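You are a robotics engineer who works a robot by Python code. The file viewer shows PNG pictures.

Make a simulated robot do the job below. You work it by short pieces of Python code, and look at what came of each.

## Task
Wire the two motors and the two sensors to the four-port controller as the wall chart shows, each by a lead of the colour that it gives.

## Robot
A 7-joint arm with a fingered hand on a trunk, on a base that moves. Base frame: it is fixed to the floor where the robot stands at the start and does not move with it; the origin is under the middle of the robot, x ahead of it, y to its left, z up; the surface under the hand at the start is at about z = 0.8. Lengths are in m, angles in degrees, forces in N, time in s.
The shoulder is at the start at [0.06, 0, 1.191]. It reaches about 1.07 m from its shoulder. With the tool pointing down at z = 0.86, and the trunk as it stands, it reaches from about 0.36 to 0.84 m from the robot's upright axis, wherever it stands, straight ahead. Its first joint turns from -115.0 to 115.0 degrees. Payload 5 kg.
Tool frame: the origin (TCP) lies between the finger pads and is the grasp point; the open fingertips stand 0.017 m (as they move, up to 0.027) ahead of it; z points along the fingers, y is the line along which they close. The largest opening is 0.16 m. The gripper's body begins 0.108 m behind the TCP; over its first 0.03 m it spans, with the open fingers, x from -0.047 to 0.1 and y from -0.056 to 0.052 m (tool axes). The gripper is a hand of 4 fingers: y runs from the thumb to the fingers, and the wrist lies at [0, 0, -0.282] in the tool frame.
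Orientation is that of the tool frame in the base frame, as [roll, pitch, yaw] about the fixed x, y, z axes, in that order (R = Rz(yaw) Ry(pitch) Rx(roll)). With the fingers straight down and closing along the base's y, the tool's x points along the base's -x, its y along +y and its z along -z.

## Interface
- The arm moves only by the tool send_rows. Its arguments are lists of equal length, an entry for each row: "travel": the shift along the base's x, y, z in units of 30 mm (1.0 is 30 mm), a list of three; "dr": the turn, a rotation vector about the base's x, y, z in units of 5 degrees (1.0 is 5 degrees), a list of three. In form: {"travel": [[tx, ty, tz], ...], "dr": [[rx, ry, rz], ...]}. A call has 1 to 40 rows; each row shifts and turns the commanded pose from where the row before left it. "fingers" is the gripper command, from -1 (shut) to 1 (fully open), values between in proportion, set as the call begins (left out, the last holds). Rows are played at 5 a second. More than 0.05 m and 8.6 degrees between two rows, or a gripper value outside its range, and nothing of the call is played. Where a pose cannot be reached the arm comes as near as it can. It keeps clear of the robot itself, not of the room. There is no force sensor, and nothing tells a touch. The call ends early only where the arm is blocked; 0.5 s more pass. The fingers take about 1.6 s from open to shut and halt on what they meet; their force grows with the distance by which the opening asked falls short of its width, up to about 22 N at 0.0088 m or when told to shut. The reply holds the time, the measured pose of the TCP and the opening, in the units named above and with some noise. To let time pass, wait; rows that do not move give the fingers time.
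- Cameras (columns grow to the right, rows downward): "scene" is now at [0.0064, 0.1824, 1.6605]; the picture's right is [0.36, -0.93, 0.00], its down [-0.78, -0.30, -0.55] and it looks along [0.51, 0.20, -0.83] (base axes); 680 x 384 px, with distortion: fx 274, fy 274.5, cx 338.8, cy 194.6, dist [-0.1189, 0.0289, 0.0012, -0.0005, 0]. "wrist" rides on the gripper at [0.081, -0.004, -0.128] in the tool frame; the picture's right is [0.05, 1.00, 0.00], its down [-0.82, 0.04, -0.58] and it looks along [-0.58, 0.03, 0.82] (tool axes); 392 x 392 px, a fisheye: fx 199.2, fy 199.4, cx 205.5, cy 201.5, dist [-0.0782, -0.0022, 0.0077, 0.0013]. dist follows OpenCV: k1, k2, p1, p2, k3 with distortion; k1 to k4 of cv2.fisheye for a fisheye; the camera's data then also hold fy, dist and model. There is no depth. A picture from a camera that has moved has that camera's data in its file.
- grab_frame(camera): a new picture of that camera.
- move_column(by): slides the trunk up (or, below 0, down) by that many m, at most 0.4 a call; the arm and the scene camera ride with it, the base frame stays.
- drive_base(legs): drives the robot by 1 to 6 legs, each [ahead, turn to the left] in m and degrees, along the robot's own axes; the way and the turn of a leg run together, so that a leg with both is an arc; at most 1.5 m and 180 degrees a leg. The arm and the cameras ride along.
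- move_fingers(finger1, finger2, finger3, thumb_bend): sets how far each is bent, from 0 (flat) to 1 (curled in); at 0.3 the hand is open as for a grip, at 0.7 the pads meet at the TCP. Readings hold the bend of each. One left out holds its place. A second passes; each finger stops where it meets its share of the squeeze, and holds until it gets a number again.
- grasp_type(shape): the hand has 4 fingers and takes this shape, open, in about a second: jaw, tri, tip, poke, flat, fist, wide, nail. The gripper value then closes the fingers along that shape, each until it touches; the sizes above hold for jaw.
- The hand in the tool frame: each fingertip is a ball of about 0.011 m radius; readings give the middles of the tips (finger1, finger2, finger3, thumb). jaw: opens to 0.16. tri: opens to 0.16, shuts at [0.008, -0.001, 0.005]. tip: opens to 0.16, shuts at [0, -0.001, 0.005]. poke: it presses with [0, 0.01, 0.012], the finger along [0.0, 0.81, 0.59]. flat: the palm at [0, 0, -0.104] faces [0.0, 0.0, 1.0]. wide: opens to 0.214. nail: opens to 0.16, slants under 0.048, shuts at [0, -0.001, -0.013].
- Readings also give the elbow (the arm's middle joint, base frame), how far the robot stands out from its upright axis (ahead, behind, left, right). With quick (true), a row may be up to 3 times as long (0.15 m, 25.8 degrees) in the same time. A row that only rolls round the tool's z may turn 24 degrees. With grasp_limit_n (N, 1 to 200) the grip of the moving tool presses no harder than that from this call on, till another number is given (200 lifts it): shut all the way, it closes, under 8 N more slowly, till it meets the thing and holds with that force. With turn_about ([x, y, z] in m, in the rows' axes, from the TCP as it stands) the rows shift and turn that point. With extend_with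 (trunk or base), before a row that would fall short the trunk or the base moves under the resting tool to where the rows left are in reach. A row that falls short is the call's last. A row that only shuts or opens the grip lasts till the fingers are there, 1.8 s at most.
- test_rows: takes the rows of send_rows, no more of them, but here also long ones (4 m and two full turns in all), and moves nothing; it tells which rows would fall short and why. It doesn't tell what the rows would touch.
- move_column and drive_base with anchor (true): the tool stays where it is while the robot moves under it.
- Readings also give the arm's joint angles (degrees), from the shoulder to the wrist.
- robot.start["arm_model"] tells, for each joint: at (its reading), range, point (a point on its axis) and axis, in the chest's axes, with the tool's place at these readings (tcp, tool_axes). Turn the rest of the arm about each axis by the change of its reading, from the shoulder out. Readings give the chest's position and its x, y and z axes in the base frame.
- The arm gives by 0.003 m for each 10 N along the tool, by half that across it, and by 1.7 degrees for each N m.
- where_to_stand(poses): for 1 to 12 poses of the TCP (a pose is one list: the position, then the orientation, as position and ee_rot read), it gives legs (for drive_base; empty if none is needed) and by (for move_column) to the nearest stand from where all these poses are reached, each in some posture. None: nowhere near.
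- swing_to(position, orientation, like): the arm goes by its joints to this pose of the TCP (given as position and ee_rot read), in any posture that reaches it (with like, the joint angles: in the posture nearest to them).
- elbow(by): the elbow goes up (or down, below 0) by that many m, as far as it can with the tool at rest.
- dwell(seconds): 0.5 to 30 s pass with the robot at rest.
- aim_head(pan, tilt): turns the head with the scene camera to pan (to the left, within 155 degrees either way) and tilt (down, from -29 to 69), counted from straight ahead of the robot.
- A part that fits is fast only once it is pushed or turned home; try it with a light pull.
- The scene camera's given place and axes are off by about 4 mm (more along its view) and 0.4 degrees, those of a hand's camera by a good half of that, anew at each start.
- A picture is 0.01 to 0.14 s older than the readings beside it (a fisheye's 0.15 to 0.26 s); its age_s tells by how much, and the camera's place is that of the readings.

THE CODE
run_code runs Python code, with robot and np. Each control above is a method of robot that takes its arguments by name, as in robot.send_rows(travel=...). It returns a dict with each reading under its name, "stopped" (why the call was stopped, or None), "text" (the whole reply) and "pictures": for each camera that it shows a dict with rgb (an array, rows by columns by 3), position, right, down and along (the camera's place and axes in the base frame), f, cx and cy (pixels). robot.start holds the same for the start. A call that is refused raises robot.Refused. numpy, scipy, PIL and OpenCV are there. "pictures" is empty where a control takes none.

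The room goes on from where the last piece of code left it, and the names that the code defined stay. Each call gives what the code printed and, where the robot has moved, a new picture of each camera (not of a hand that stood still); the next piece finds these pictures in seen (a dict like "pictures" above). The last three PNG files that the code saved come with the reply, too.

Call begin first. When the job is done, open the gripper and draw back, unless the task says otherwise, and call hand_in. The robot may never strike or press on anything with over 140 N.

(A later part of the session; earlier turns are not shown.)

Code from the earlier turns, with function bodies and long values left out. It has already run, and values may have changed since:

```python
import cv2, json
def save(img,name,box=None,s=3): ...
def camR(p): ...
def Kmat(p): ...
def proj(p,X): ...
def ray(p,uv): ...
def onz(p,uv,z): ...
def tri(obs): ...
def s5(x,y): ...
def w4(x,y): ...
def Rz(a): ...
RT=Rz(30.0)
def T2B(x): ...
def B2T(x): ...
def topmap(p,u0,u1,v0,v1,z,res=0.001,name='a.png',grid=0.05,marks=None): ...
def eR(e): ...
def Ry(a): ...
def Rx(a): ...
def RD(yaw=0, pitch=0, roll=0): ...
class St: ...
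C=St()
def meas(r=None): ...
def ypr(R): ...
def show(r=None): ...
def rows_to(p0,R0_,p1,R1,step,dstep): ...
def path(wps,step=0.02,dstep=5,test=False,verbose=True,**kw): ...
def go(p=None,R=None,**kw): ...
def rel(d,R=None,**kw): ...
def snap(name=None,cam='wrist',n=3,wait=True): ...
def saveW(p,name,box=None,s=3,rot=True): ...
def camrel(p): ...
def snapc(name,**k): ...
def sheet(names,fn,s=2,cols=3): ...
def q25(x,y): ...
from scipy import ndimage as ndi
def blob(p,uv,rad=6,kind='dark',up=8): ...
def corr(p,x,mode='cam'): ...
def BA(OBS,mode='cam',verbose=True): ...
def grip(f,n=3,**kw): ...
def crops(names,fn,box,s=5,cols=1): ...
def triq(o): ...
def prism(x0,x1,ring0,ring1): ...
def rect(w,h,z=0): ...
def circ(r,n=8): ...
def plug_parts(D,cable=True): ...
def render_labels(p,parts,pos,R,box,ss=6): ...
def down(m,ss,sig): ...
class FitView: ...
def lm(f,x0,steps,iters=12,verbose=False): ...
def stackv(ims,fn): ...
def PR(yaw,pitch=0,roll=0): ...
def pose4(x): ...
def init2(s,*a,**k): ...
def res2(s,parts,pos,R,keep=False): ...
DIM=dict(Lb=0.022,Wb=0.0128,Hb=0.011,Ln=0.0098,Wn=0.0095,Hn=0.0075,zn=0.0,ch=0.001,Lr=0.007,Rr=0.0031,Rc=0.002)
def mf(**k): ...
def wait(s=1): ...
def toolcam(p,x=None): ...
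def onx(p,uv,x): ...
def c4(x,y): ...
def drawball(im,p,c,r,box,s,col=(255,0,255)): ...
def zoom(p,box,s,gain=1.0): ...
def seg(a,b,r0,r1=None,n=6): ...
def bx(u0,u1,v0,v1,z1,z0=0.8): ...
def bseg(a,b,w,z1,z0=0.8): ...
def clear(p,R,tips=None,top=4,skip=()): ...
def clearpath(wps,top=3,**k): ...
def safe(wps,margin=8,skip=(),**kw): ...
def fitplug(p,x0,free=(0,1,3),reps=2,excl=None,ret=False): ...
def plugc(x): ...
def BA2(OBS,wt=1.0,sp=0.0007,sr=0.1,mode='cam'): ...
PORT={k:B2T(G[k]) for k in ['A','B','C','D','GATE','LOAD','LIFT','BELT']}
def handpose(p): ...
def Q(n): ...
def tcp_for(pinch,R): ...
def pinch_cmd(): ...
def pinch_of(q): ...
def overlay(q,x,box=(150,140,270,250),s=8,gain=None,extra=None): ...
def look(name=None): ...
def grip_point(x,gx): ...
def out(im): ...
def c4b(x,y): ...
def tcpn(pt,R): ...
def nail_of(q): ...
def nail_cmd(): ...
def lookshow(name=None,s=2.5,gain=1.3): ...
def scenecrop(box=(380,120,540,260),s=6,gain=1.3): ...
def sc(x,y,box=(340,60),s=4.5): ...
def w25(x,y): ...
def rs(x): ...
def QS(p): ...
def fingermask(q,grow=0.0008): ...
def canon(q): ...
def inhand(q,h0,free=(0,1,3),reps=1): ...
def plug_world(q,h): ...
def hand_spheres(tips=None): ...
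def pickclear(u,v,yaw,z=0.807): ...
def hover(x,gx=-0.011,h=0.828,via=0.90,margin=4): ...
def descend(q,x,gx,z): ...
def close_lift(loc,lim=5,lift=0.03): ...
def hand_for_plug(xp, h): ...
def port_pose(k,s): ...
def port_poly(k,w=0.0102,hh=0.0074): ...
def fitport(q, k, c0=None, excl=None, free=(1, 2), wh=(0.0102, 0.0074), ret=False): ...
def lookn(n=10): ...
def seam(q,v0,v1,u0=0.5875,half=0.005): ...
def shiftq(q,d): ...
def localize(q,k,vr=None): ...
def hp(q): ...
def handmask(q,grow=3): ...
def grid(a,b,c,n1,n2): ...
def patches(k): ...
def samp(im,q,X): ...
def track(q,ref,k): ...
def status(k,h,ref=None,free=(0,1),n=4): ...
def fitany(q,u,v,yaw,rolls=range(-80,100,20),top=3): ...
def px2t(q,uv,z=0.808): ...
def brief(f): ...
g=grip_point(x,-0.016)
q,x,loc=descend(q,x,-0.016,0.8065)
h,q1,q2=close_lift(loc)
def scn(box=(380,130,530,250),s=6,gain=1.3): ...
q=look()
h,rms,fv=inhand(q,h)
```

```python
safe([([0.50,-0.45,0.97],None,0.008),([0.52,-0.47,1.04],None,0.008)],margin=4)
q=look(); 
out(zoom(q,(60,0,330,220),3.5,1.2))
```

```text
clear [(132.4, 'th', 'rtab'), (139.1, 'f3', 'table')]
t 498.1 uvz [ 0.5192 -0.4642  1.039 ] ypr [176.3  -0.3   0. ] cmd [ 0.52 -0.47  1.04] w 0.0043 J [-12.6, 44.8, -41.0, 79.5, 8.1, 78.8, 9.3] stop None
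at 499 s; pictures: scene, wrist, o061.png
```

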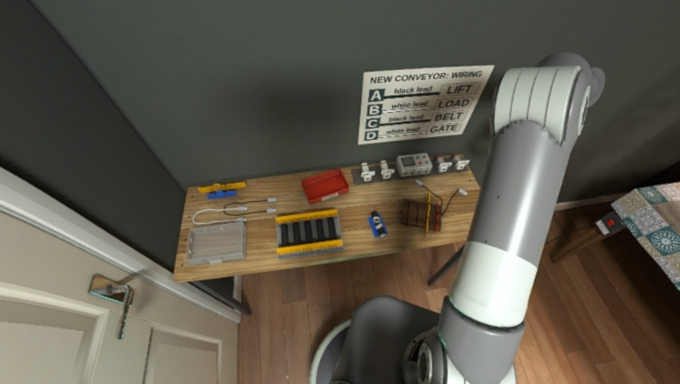

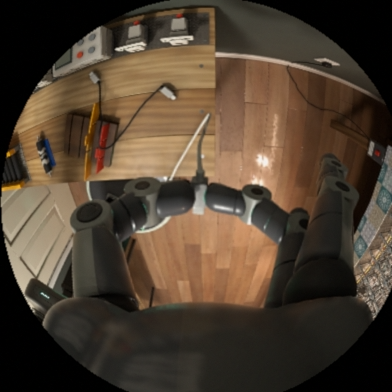

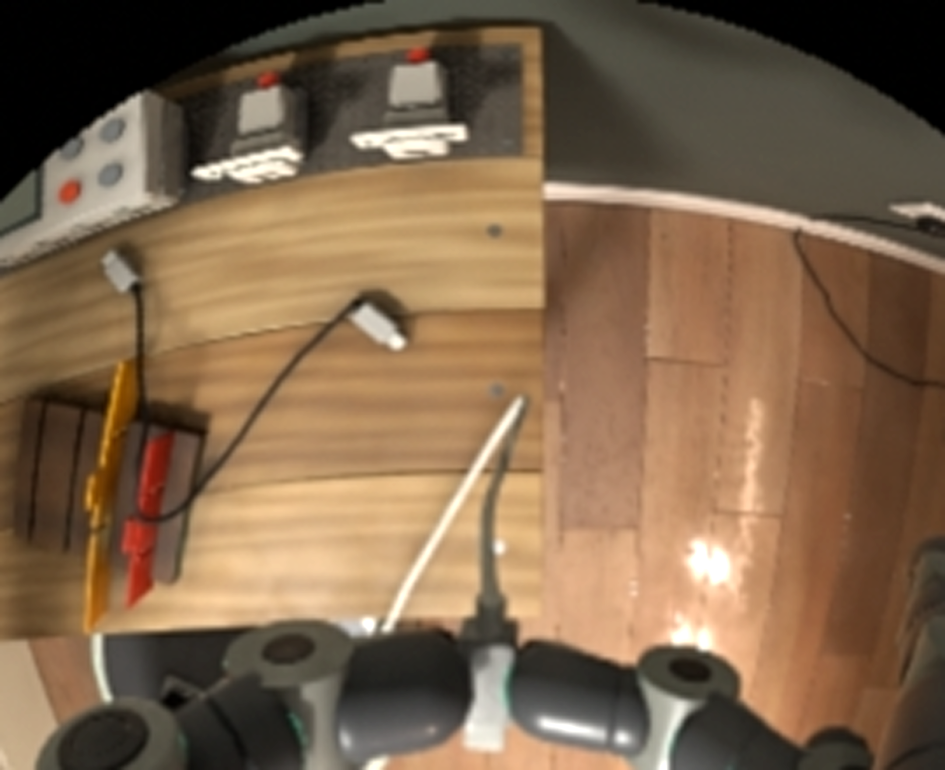

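```python
safe([([0.50,-0.45,1.17],None,0.012),([0.45,-0.35,1.19],RD(-90,0),0.015),([0.42,-0.15,1.19],RD(0,0),0.015)],margin=4,dstep=6)
wait(1.5)
q=look(); h,rms,fv=inhand(q,h); print(h,rms)
ps=snap(cam='scene',wait=False); out(zoom(ps,(300,60,560,330),3.5,1.2))
```

```text
clear [(146.1, 'cam', 'wall'), (190.0, 'f1', 'wall')]
t 508.6 uvz [ 0.4227 -0.1453  1.1893] ypr [ 0.3 -0.1 -0.3] cmd [ 0.42 -0.15  1.19] w 0.0041 J [-24.7, -4.7, -11.0, 116.4, -24.4, 80.9, -129.2] stop None
w 0.0041 bend [0.18, 0.73, 0.27, 0.59] tips [[0.0302, 0.1049, 0.0003], [0.0002, 0.0118, -0.0102], [-0.0299, 0.094, 0.0034], [-0.0003, -0.0159, -0.0139]]
[ 0.0157 -0.0014 -0.0009 -1.1635  0.      0.    ] 6.365692909624228
at 514 s; pictures: scene, wrist, o062.png
```

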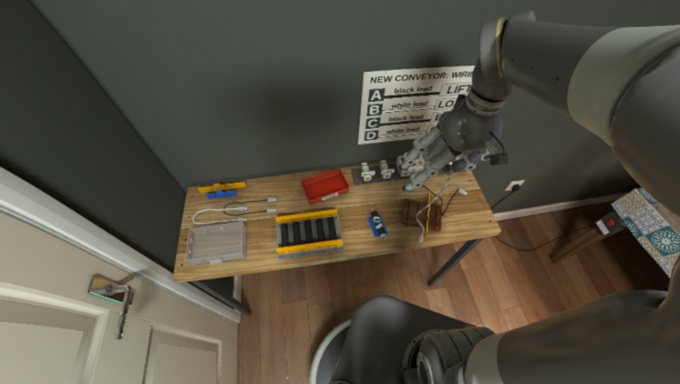

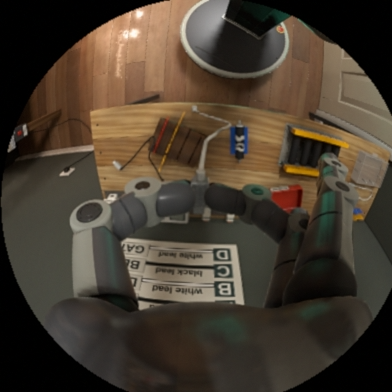

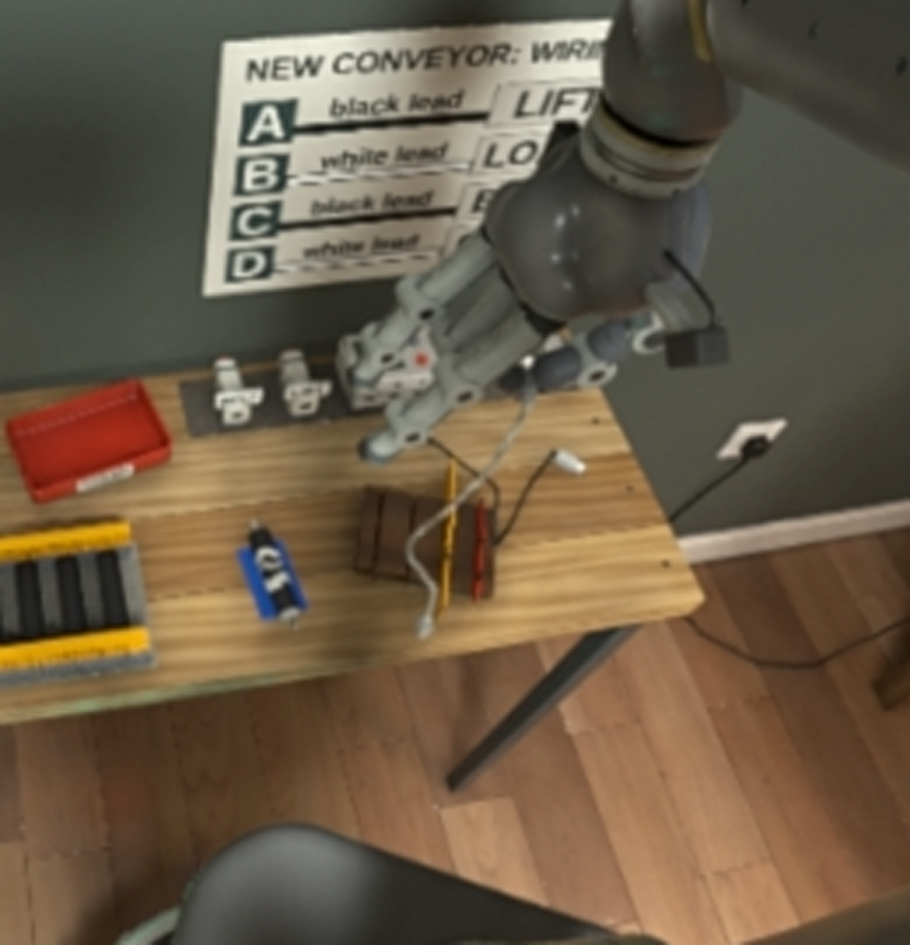

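```python
qs=QS(ps)
for a,b in (((194,109),(421.4,239.1)),((231,124),(417.3,217))):
    r=tri([(q,a),(qs,b)]); print(r if not isinstance(r,tuple) else (B2T(r[0]),r[1:]))
hh,rms,fv=inhand(q,h,free=(0,1,2,3,4,5),reps=2); print(hh,rms)
out(np.hstack([zoom(k,(175,155,225,225),12,g_) for k,g_ in((q2,1.1),(q,1.5))]))
```

```text
(array([ 0.4128, -0.1709,  0.8324]), ([array([-0.4, -0.6]), array([-0.5, -0.4])],))
(array([ 0.4051, -0.1052,  1.0202]), ([array([-0.7, -1.8]), array([-0.7, -0.9])],))
[ 0.0175 -0.0015 -0.0043 -1.4028 -4.3095 -3.9204] 5.449924955896908
at 514 s; pictures: o063.png
```

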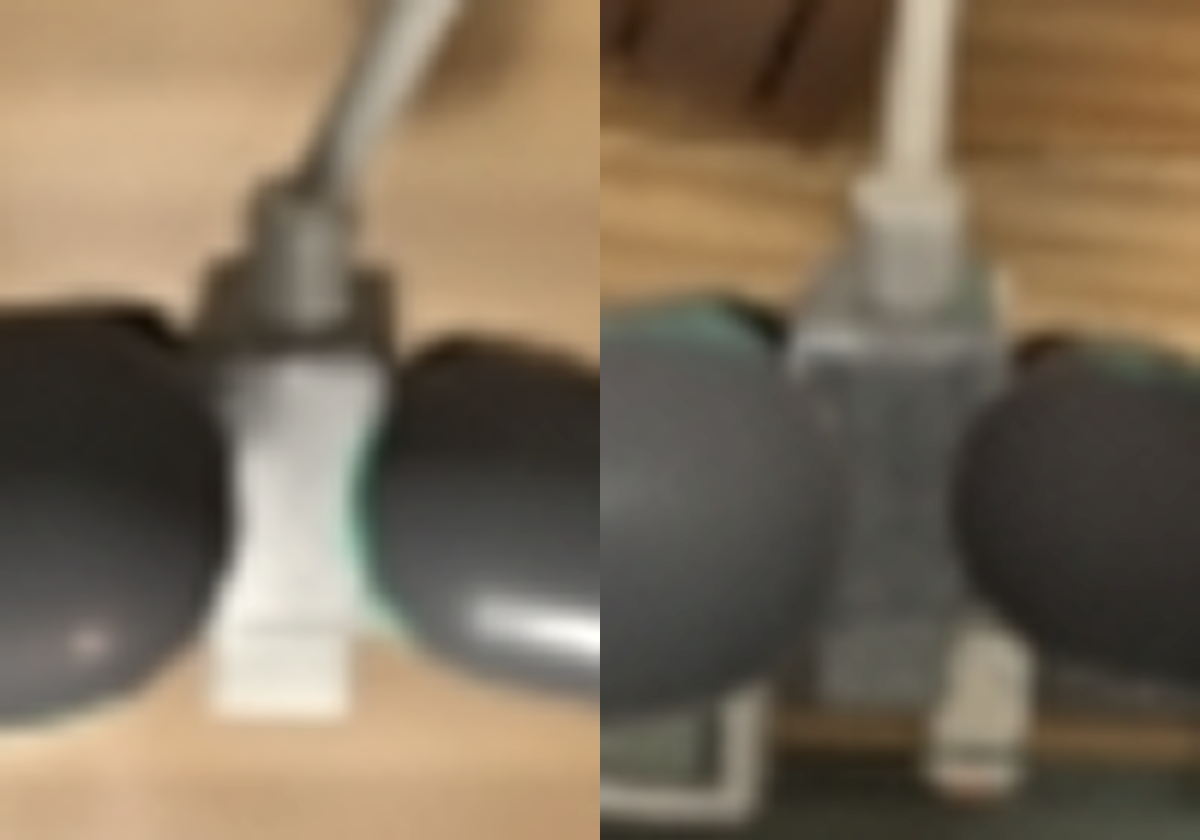

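```python
h=np.array([0.0165,-0.0015,-0.0019,-1.2,0,0])
tp,Rp=hand_for_plug(port_pose('BELT',-0.012),h); print(tp,ypr(Rp))
safe([([0.42,-0.15,1.23],None,0.012),([0.385,0.05,1.23],None,0.015),([0.385,0.05,1.10],Rp,0.012),([0.45,0.03,1.00],None,0.012),([0.60,-0.03,0.90],None,0.012),(tp+[-0.01,0,0.02],None,0.008),(tp+[-0.004,0,0],None,0.004),(tp,None,0.002)],margin=3,dstep=6)
q=lookn(8); REF=localize(q,'BELT')
q,h2,e=status('BELT',h,REF); print(C.last['fingertips'])
out(overlay(q,plug_world(q,h2),box=(165,150,245,260),s=9,extra=[port_poly('BELT')]))
```

```text
[ 0.6415 -0.0459  0.838 ] [ 0.9 -0.   0. ]
clear [(5.5, 'f3', 'trayR'), (6.8, 'f3', 'trayN')]
t 528.9 uvz [ 0.6424 -0.042   0.837 ] ypr [ 0.9 -0.2 -0.1] cmd [ 0.6415 -0.0459  0.838 ] w 0.0037 J [-27.1, 50.1, 2.3, 92.8, -14.2, 43.4, -101.3] stop None
localize d [-0.26  0.48  0.64] seam sd 0.07
s -12.1 dv 3.6 dz 0.4 ypr [-0.3 -0.1 -0.1] | h [15.6 -1.3] | lag [0.8 3.4 0.4] | trk [-0.3  0.5  0.6] (np.float64(0.3), 2) w 0.0038
[[0.0302, 0.1049, 0.0003], [0.0001, 0.0129, -0.0108], [-0.0299, 0.094, 0.0034], [0.0003, -0.0159, -0.0141]]
at 530 s; pictures: scene, wrist, o064.png
```

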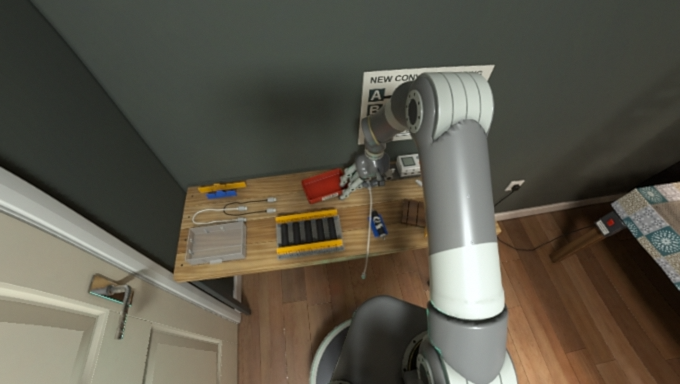

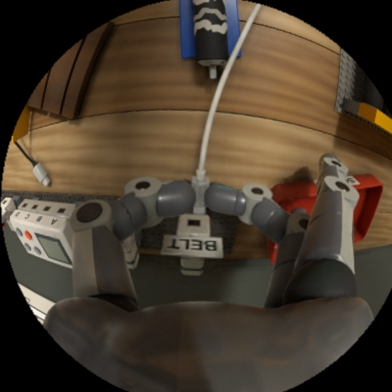

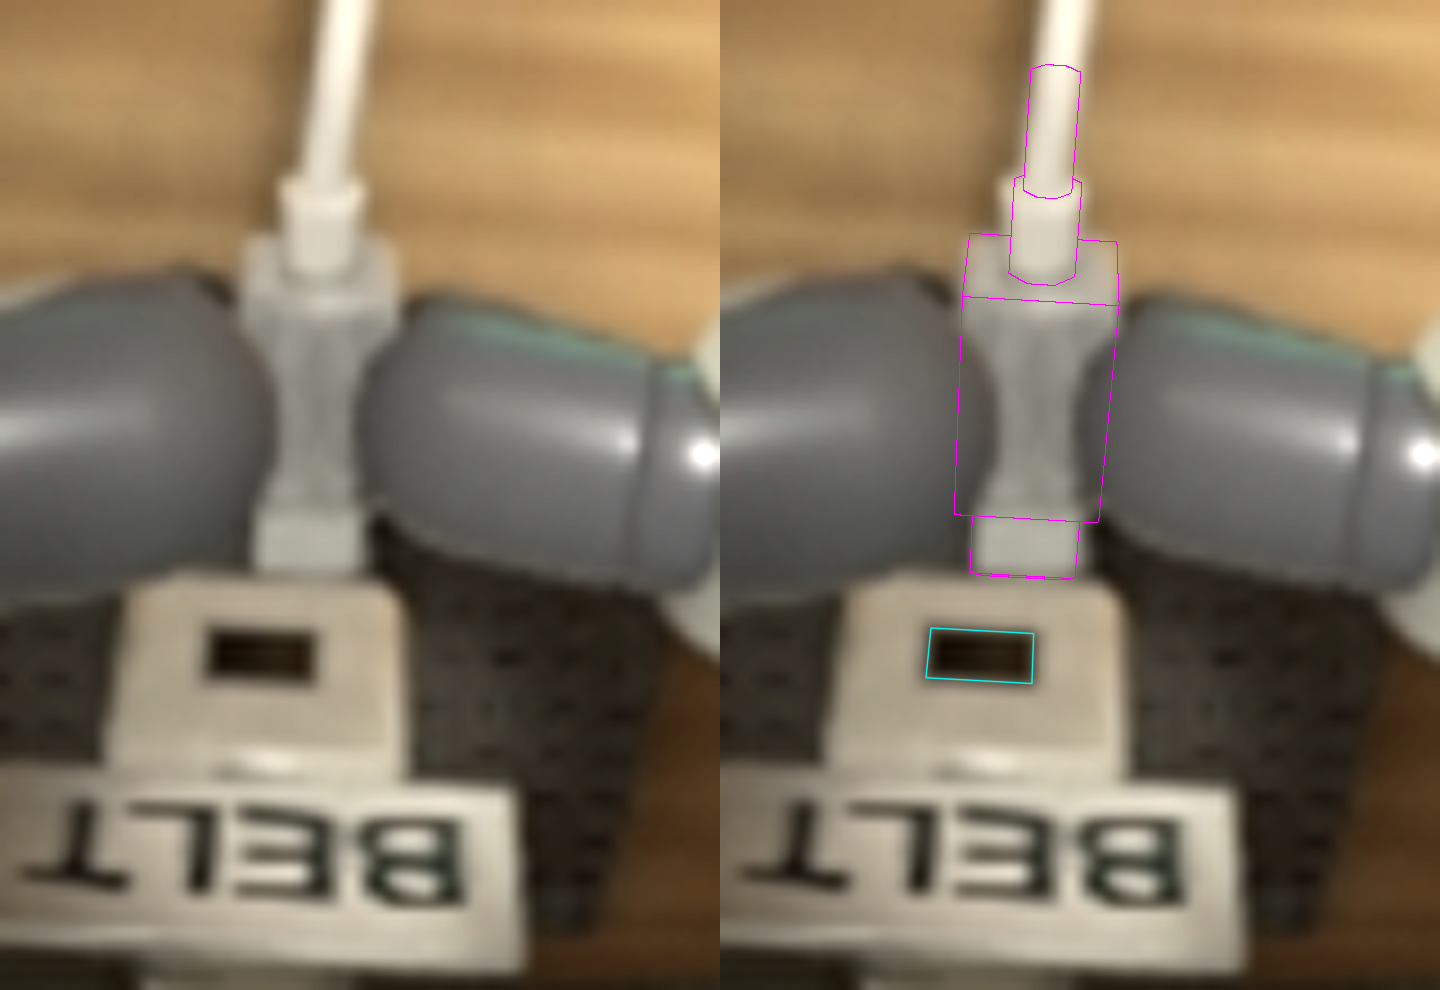

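```python
h=np.array([0.01605,-0.0013,-0.0026,-1.2,0,0])
def servo(k,h,ref,svals,e=None,gain=0.9,dz0=0.0,dv0=0.0,slip=0.001,maxstep=0.006,free=(0,1)):
    L=[]; h0=h.copy()
    if e is None: q,h2,e=status(k,h,ref,free); h0=h2.copy()
    for s in svals:
        d=np.array([min(s-e[0],maxstep),-(e[1]-dv0)*gain,-(e[2]-dz0)*gain])
        rel(d,step=0.002,verbose=False); q,h2,e=status(k,h,ref,free); L.append((q,h2,e))
        if h0[0]-h2[0]>slip: print('slip'); break
    return L
def strip(L,k,box=(175,160,225,240),s=7,ov=True):
    ims=[overlay(q,plug_world(q,h2) if ov else None,box=box,s=s,extra=[port_poly(k)]) for q,h2,e in L]
    w=ims[0].shape[1]//2
    return np.vstack([np.hstack([i[:,:w] for i in ims]),np.hstack([i[:,w:] for i in ims])])
L=servo('BELT',h,REF,[-0.009,-0.006,-0.004,-0.002,-0.0005])
out(strip(L[-4:],'BELT'))
```

```text
s -11.6 dv 3.6 dz -0.4 ypr [-0.3 -0.1 -0.1] | h [16.  -1.3] | lag [0.8 3.4 0.4] | trk [-0.3  0.5  0.6] (np.float64(0.4), 2) w 0.0038
s -8.6 dv 0.8 dz 0.5 ypr [-0.2 -0.1 -0.1] | h [16.2 -1.4] | lag [1.1 3.9 1. ] | trk [ 0.9 -0.4  0.5] (np.float64(4.9), 2) w 0.0038
s -5.6 dv -0.4 dz -0.0 ypr [-0.3 -0.1 -0.1] | h [16.5 -1.4] | lag [1.2 3.4 0.9] | trk [-0.1  0.2  0.7] (np.float64(5.1), 2) w 0.0044
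s -5.4 dv 0.7 dz -0.2 ypr [-0.3 -0.1 -0. ] | h [16.5 -1.4] | lag [-0.3  4.2  0.7] | trk [-0.1  0.7  0.4] (np.float64(3.8), 2) w 0.0044
s -2.1 dv 0.6 dz 0.5 ypr [-0.3 -0.1 -0. ] | h [16.6 -1.2] | lag [-0.5  4.5  1.2] | trk [-0.3 -0.3  0.2] (np.float64(4.4), 2) w 0.0044
s -1.1 dv 0.5 dz 0.2 ypr [-0.3 -0.1 -0.1] | h [16.5 -1.2] | lag [-1.   5.   1.4] | trk [-0.6  0.1  0.8] (np.float64(4.0), 2) w 0.0044
at 537 s; pictures: scene, wrist, o065.png
```

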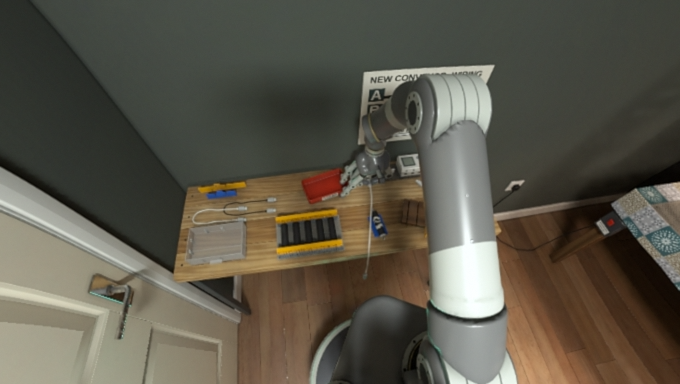

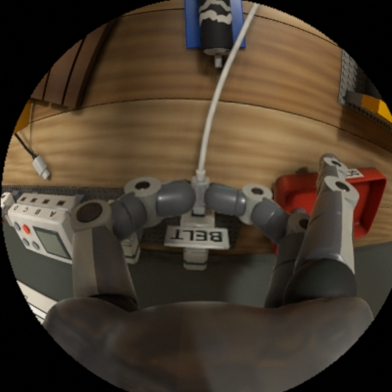

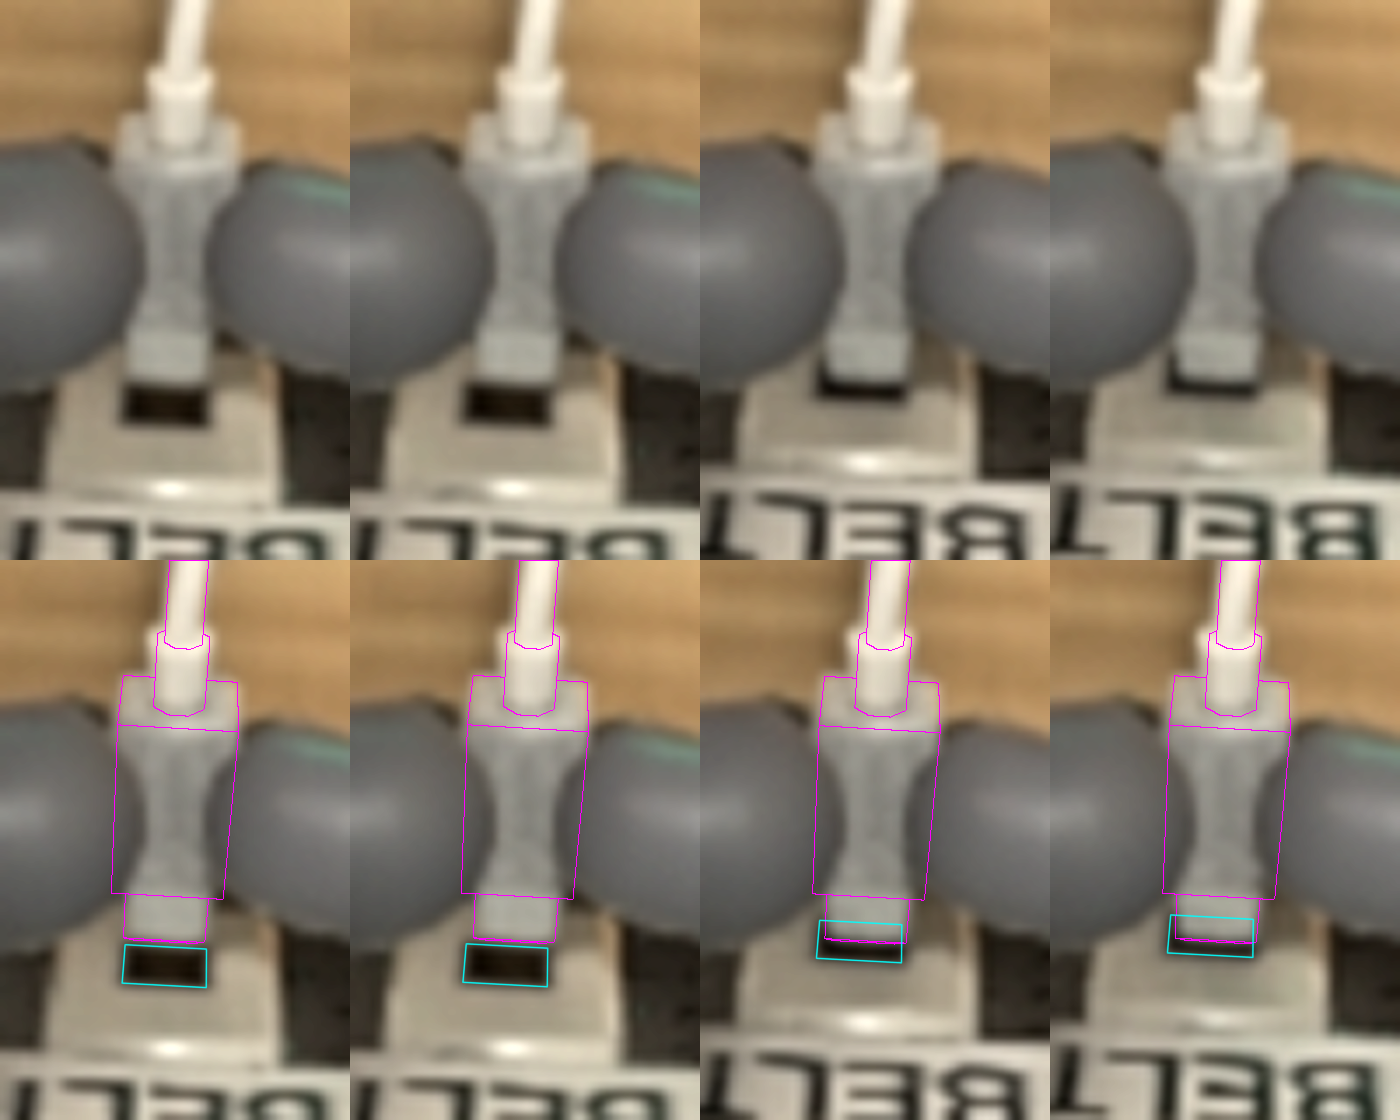

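```python
h=L[-1][1]
L=servo('BELT',h,REF,[0.0003,0.0015,0.0027,0.0039,0.005],e=L[-1][2],maxstep=0.0014,gain=0.8)
print(C.last['fingertips'])
out(strip(L[-5:],'BELT'))
```

```text
s 0.9 dv 0.2 dz -0.0 ypr [-0.3 -0.1 -0.1] | h [16.4 -1.3] | lag [-0.3  5.2  1.3] | trk [-0.1 -0.4  0.4] (np.float64(4.2), 2) w 0.0044
s 1.3 dv -0.0 dz -0.1 ypr [-0.3 -0.  -0.1] | h [15.7 -1.5] | lag [0.1 5.3 1.2] | trk [ 0.1 -0.2  0.8] (np.float64(4.1), 2) w 0.0045
s 4.7 dv -0.4 dz 0.3 ypr [-0.3 -0.1 -0.1] | h [18.1 -1.7] | lag [-0.1  5.1  1.6] | trk [-0.1  0.   1.6] (np.float64(4.3), 2) w 0.0045
s 3.6 dv -0.3 dz 0.3 ypr [-0.3 -0.1 -0.1] | h [17.8 -1.7] | lag [-0.1  4.9  1.8] | trk [ 0.6  0.7 -0.2] (np.float64(4.3), 2) w 0.0045
s 3.1 dv -0.2 dz -0.5 ypr [-0.4 -0.1 -0. ] | h [16.5 -1.8] | lag [-0.7  4.9  1.2] | trk [-0.1  0.4  0.1] (np.float64(4.2), 2) w 0.005
[[0.0302, 0.1049, 0.0003], [-0.0002, 0.0122, -0.0122], [-0.0299, 0.094, 0.0034], [0.0, -0.0172, -0.0142]]
at 543 s; pictures: scene, wrist, o066.png
```

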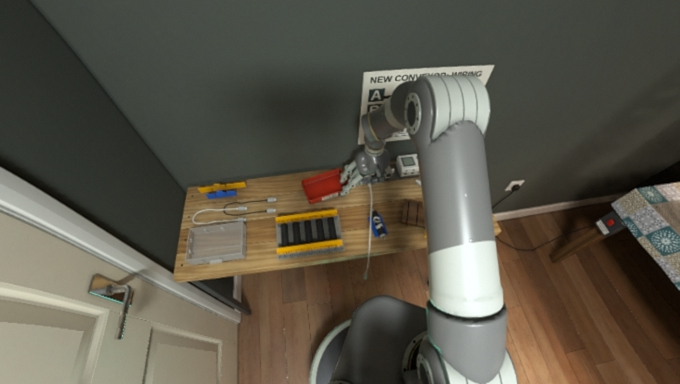

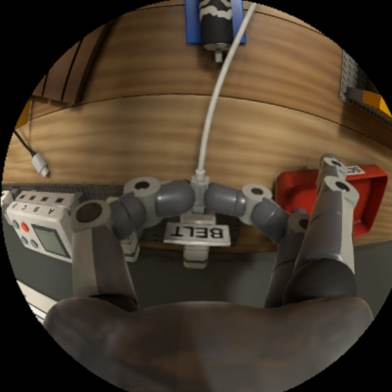

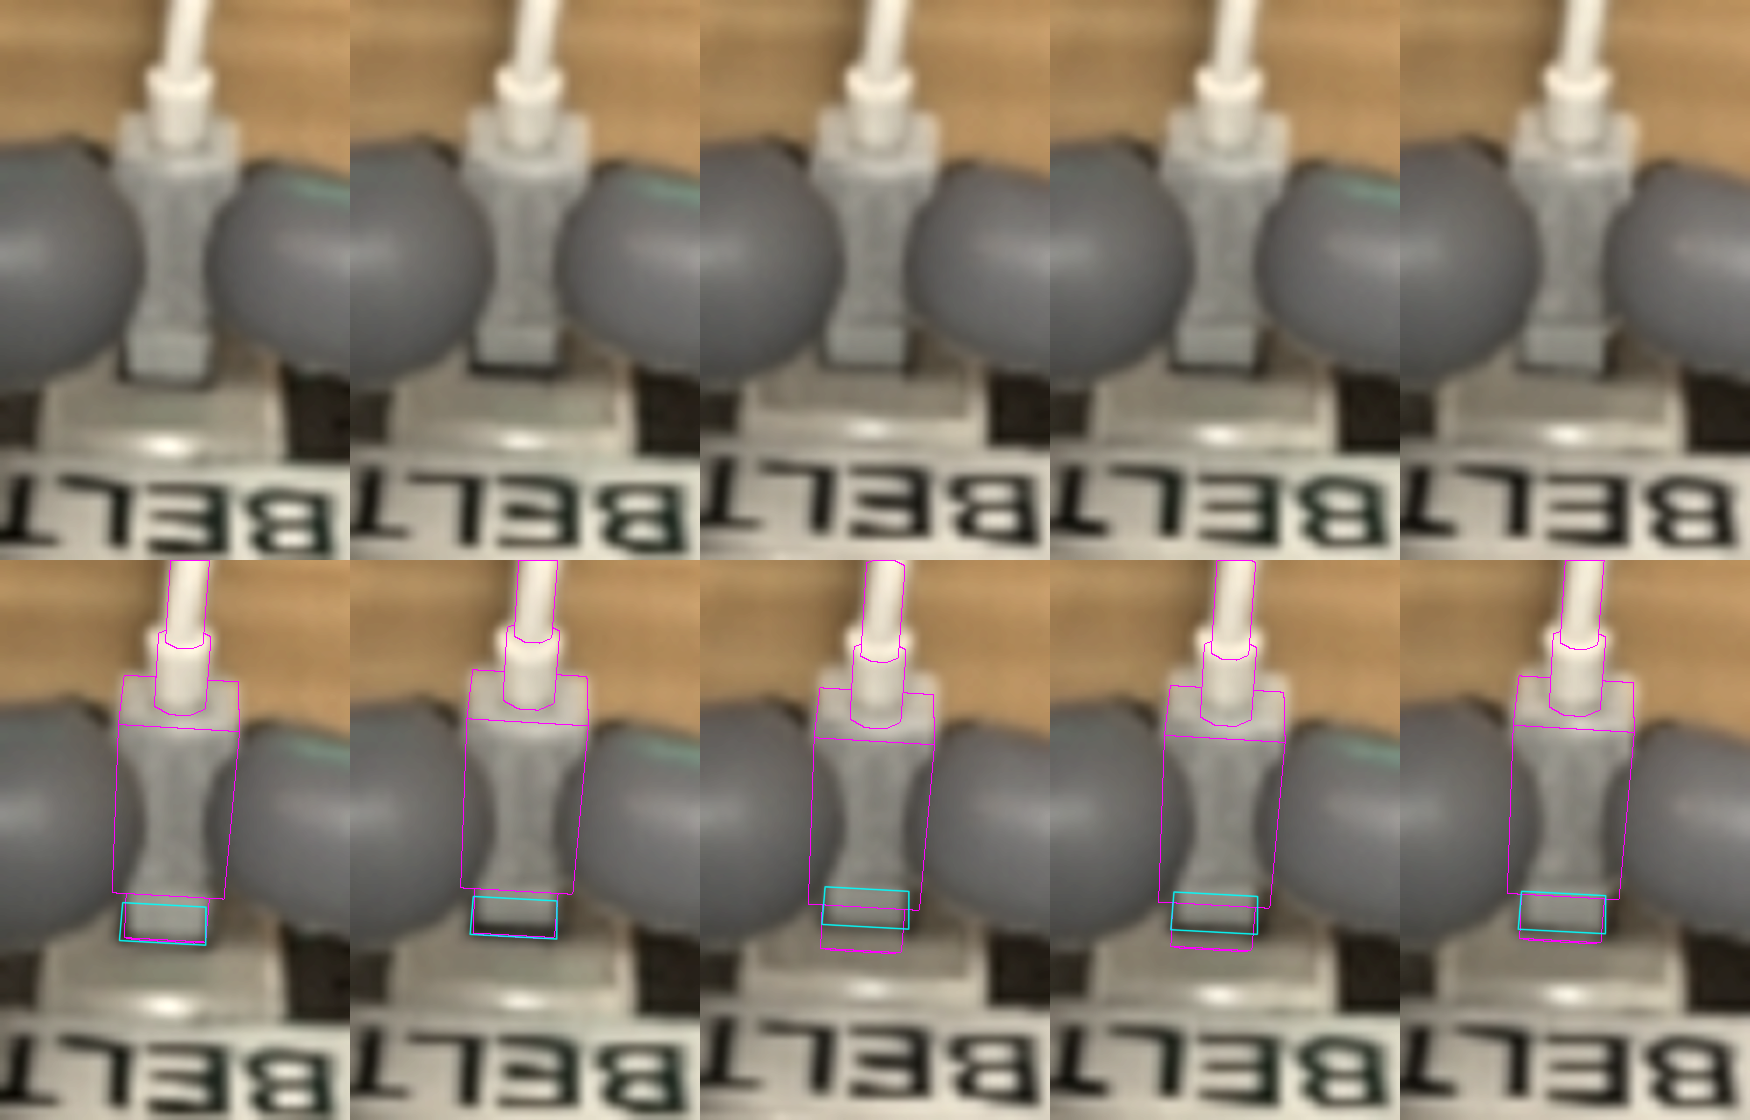

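```python
def hshift(q,qr,hr):
    # image shift of the plug's rear part between reference view qr (in-hand pose hr) and q -> new in-hand pose
    c=canon(qr); Rp=PR(*hr[3:6])
    P_=np.array([[x,y,z] for x,w,hh in((-0.0305,0.004,0.003),(-0.0225,0.0075,0.006),(-0.019,0.0065,0.006)) for y in(-w,w) for z in(-hh,hh)])@Rp.T+hr[:3]
    uv=proj(c,T2B(P_)); m=np.zeros((392,392),np.uint8); cv2.fillConvexPoly(m,cv2.convexHull(np.round(uv).astype(np.int32)),1)
    m=(m>0)&~fingermask(qr,0.0012)&~fingermask(q,0.0012); yy,xx=np.nonzero(m)
    def ft(p):
        a=p['rgb'].astype(np.float32)+6; return [cv2.GaussianBlur(g,(0,0),0.6) for g in(np.log(a.mean(2)),np.log(a[...,2]/a[...,0]))]
    A=ft(qr);B=ft(q)
    def f(d):
        o=[]
        for a,b in zip(A,B):
            va=a[yy,xx]; vb=ndi.map_coordinates(b,[yy+d[1],xx+d[0]],order=3,prefilter=False); va=ndi.map_coordinates(a,[yy,xx],order=3,prefilter=False)
            M=np.c_[vb,np.ones(len(vb)),xx-xx.mean(),yy-yy.mean()]; o.append(M@np.linalg.lstsq(M,va,rcond=None)[0]-va)
        return np.concatenate(o)*100
    best=min(((f([a,b])**2).sum(),a,b) for a in(-2,-1,0,1,2) for b in range(-5,4))
    d,rms,sd=lm(f,np.array(best[1:],float),[0.1,0.1],10)
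    p0=hr[:3]+Rp@[-0.024,0,0.002]; u0=proj(c,T2B(p0))[0]
    J=np.array([(proj(c,T2B(p0+e))[0]-u0)/0.001 for e in([0.001,0,0],[0,0.001,0])]).T
    h2=hr.copy(); h2[:2]+=np.linalg.solve(J,d); return h2,rms
def stat2(k,ref,href,n=4,q=None):
    q=q or lookn(n); q,d,tr,ns=track(q,ref,k); h2,rms=hshift(q,*href)
    w=plug_world(q,h2); tip=w[:3]+PR(*w[3:6])@[DIM['Ln'],0,0]
    print('s %.1f dv %.1f dz %.1f'%tuple((tip-PORT[k])*1000),'| h',np.round(h2[:2]*1e3,1),round(rms,1),'| lag',np.round((q['hand'][0]-B2T(q['cmd'][0]))*1000,1),'| trk',np.round(d*1000,1),round(tr,1),'w',q['read']['grip_width'])
    return q,h2,tip-PORT[k]
def servo2(k,ref,href,svals,e=None,gain=0.8,dz0=0.0,dv0=0.0,slip=0.001,maxstep=0.006):
    L=[]; q,h0,e=stat2(k,ref,href)
    for s in svals:
        d=np.array([min(s-e[0],maxstep),-(e[1]-dv0)*gain,-(e[2]-dz0)*gain])
        rel(d,step=0.002,verbose=False); q,h2,e=stat2(k,ref,href); L.append((q,h2,e))
        if h0[0]-h2[0]>slip: print('slip'); break
    return L
HREF=(L[0][0],L[0][1])
for q_,_,_ in L: stat2('BELT',REF,HREF,q=q_)
L=servo2('BELT',REF,HREF,[0.004,0.005,0.0055],maxstep=0.0014,gain=0.4)
out(strip(L,'BELT'))
```

```text
s 0.9 dv 0.2 dz -0.0 | h [16.4 -1.3] 0.0 | lag [-0.3  5.2  1.3] | trk [ 0.  0. -0.] 4.2 w 0.0044
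s 1.7 dv 0.0 dz -0.1 | h [16.1 -1.4] 2.4 | lag [0.1 5.3 1.2] | trk [0. 0. 0.] 4.1 w 0.0045
s 2.7 dv -0.2 dz 0.3 | h [16.1 -1.4] 2.5 | lag [-0.1  5.1  1.6] | trk [0. 0. 0.] 4.3 w 0.0045
s 2.0 dv -0.1 dz 0.3 | h [16.1 -1.4] 2.4 | lag [-0.1  4.9  1.8] | trk [0. 0. 0.] 4.3 w 0.0045
s 2.7 dv -0.0 dz -0.5 | h [16.1 -1.7] 1.8 | lag [-0.7  4.9  1.2] | trk [ 0. -0. -0.] 4.2 w 0.005
s 2.7 dv 0.0 dz -0.5 | h [16.1 -1.7] 1.9 | lag [-0.7  4.9  1.3] | trk [-0.1  0.4  0.1] 4.2 w 0.0048
s 3.3 dv 0.1 dz -0.5 | h [16.1 -1.7] 2.3 | lag [-1.4  5.   1.1] | trk [-0.3  0.   1.1] 3.9 w 0.0048
s 4.3 dv -0.2 dz 0.1 | h [15.5 -1.8] 2.7 | lag [-1.2  4.9  1.5] | trk [0.1 0.5 0.7] 3.8 w 0.005
s 4.2 dv -0.1 dz -0.2 | h [14.3 -1.8] 2.6 | lag [-1.4  4.9  1.2] | trk [0.3 0.1 0.5] 4.0 w 0.005
slip
at 546 s; pictures: scene, wrist, o067.png
```

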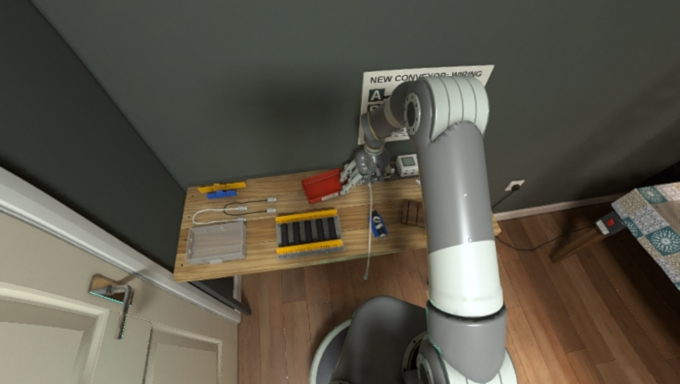

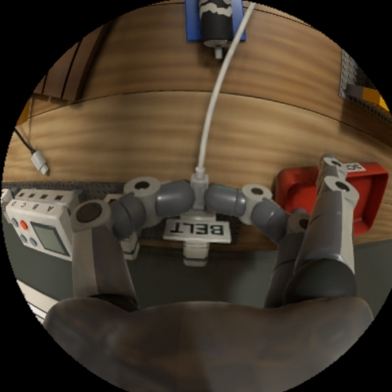

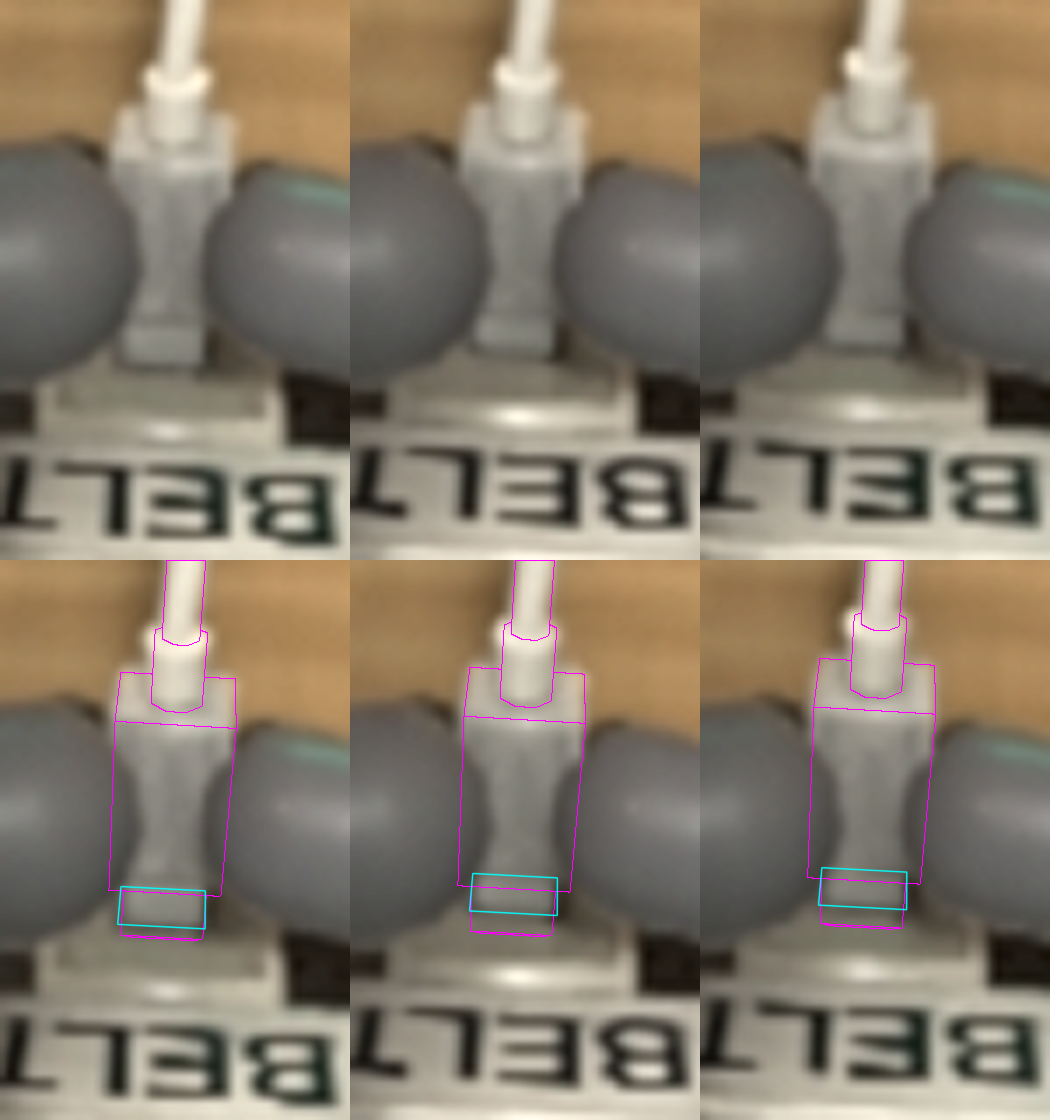

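```python
rel([-0.0012,0,0],verbose=False); L=[stat2('BELT',REF,HREF)]
grip(-1,3,grasp_limit_n=3); L.append(stat2('BELT',REF,HREF))
for i in range(2):
    rel([-0.0012,0,0],verbose=False); L.append(stat2('BELT',REF,HREF))
out(strip(L,'BELT'))
```

```text
s 4.3 dv -0.1 dz -0.2 | h [14.4 -1.8] 2.6 | lag [-0.2  4.9  1.2] | trk [0.3 0.  0.4] 4.0 w 0.005
f -1 w 0.0041 bend [0.15, 0.73, 0.2, 0.59] tips [[0.0297, 0.1092, -0.0016], [0.0, 0.0121, -0.0107], [-0.0299, 0.1026, 0.0001], [0.0, -0.0172, -0.0142]] 
s 3.9 dv 0.0 dz -0.2 | h [14.1 -1.7] 2.5 | lag [-0.3  4.9  1.2] | trk [ 0.3 -0.   0.4] 4.2 w 0.0045
s 2.4 dv 0.1 dz -0.4 | h [14.2 -1.7] 1.9 | lag [-0.7  5.   1. ] | trk [-0.2  0.5  0.5] 4.4 w 0.0045
s 0.9 dv 0.1 dz -0.1 | h [14.  -1.7] 2.3 | lag [-0.8  5.   1.3] | trk [0.  0.8 0.8] 5.1 w 0.0045
at 551 s; pictures: scene, wrist, o068.png
```

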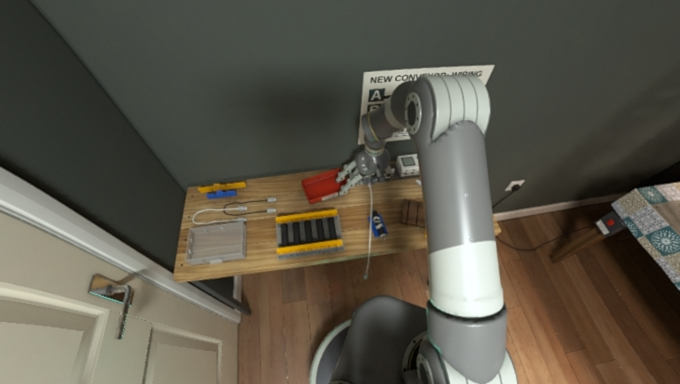

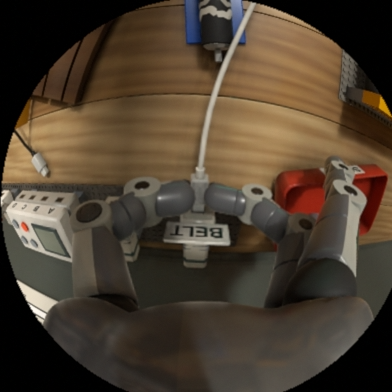

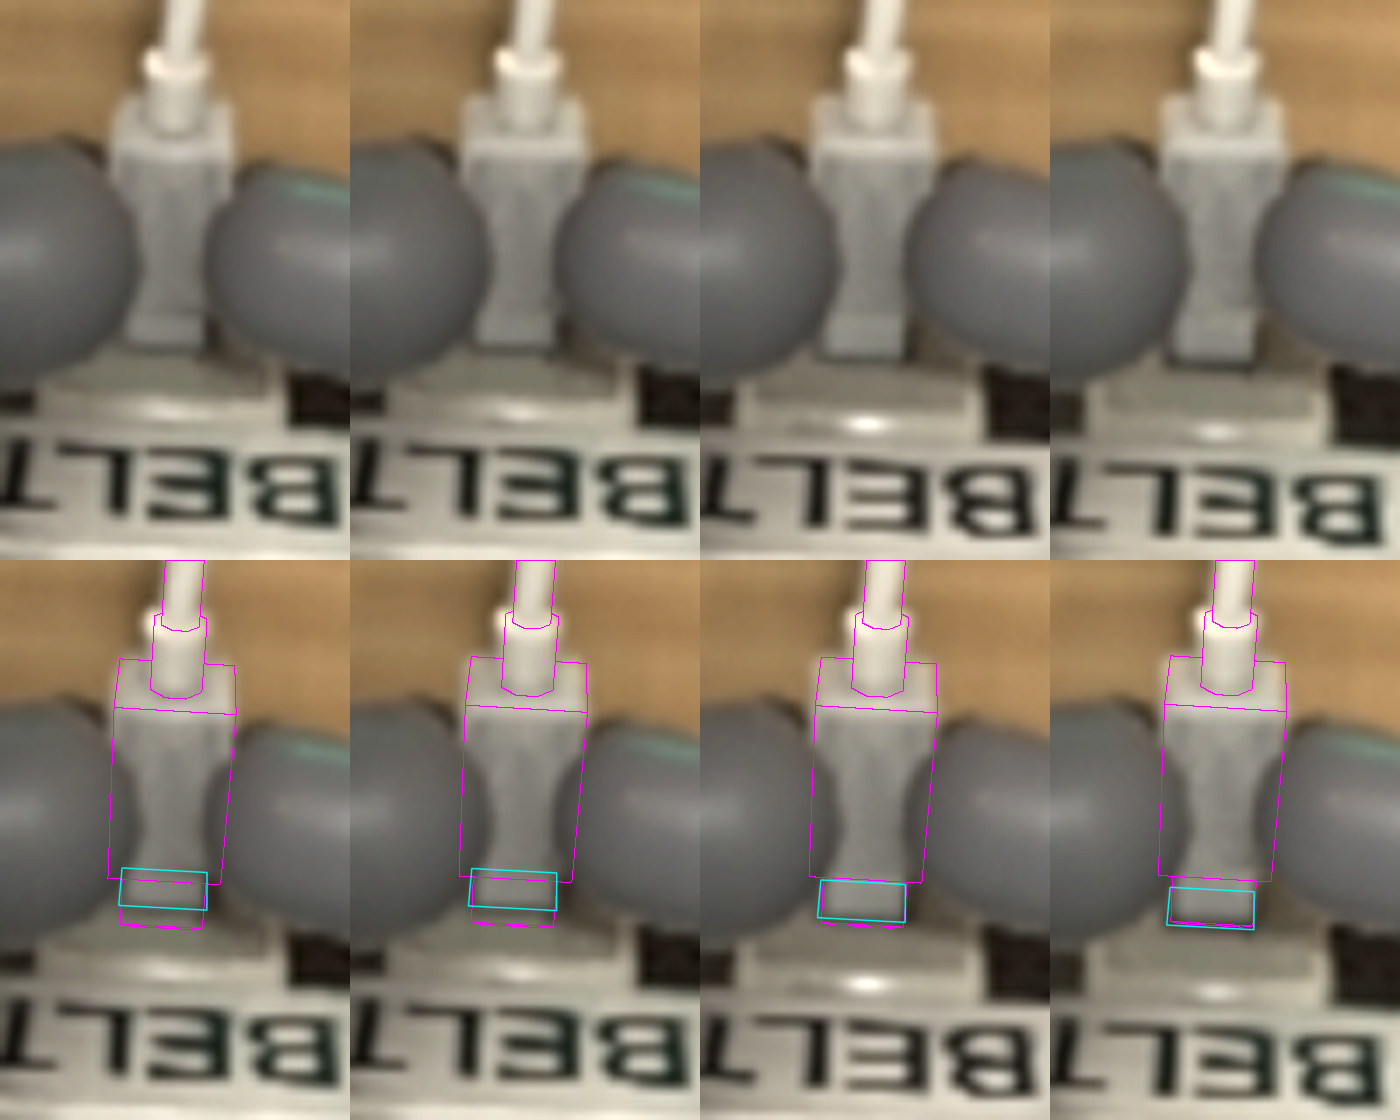

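```python
def rotabout(pt,Rd,d=(0,0,0),**kw):
    p=B2T(C.p); R=RT.T@C.R
    return go(pt+Rd@(p-pt)+np.array(d),Rd@R,verbose=False,**kw)
grip(-1,2,grasp_limit_n=11)
L=servo2('BELT',REF,HREF,[0.003,0.0042,0.0048],maxstep=0.002,gain=0.4,slip=0.0005)
q,h2,e=L[-1]
pt=B2T(C.p)+np.array([h2[0]+0.007,h2[1],h2[2]])
L=[L[-1]]
for nm,Rd in (('roll+4',Rx(4)),('roll-4',Rx(-8)),('roll0',Rx(4)),('pitch up',Ry(-3)),('pitch dn',Ry(6)),('0',Ry(-3))):
    rotabout(pt,Rd,d=(0.0002,0,0),dstep=3); pt=pt+[0.0002,0,0]; print(nm,end=' '); L.append(stat2('BELT',REF,HREF))
    if L[-1][2][0]>0.0056 or L[-1][1][0]<0.011: break
out(strip(L,'BELT',s=5))
```

```text
f -1 w 0.0039 bend [0.22, 0.73, 0.22, 0.59] tips [[0.0302, 0.1009, 0.0023], [0.0, 0.0121, -0.0107], [-0.0302, 0.0998, 0.0016], [-0.0005, -0.0156, -0.013]] 
s 0.8 dv 0.8 dz -0.2 | h [14.  -1.6] 2.4 | lag [-0.9  5.6  1.2] | trk [-0.1  1.   0.8] 4.5 w 0.0031
s 2.6 dv -0.2 dz 0.2 | h [13.9 -1.5] 2.7 | lag [-1.   4.9  1.5] | trk [0.1 0.8 0.1] 4.7 w 0.003
s 4.2 dv -0.3 dz 0.0 | h [13.8 -1.6] 2.8 | lag [-0.9  4.7  1.4] | trk [ 0.4 -0.5  1.2] 4.2 w 0.003
s 4.8 dv -0.3 dz -1.0 | h [12.7 -1.4] 2.6 | lag [0.2 4.4 0.4] | trk [-0.1 -0.5  0.5] 5.1 w 0.0032
slip
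roll+4 s 4.6 dv -0.4 dz -0.6 | h [12.6 -1.3] 2.4 | lag [-0.   4.3  0.7] | trk [-0.2 -0.6  0.5] 2.6 w 0.003
roll-4 s 4.7 dv -0.3 dz -0.8 | h [12.5 -1.4] 3.3 | lag [-0.1  4.4  0.7] | trk [-0.6  0.2  0.8] 6.3 w 0.0023
roll0 s 4.6 dv -0.3 dz -0.5 | h [12.5 -1.4] 2.5 | lag [-0.3  4.5  0.9] | trk [-0.6 -0.1  0.5] 4.6 w 0.0023
pitch up s 5.0 dv -0.3 dz -0.5 | h [12.6 -1.4] 2.5 | lag [-0.4  4.5  0.8] | trk [-0.1 -0.8  0. ] 4.0 w 0.0029
pitch dn s 4.6 dv -0.3 dz -0.7 | h [12.3 -1.4] 2.2 | lag [-0.6  4.5  0.9] | trk [-0.6  0.4  0.1] 5.1 w 0.0026
0 s 4.8 dv -0.2 dz -0.7 | h [12.4 -1.4] 2.5 | lag [-0.8  4.5  0.8] | trk [0.3 0.  0.6] 4.4 w 0.0026
at 563 s; pictures: scene, wrist, o069.png
```

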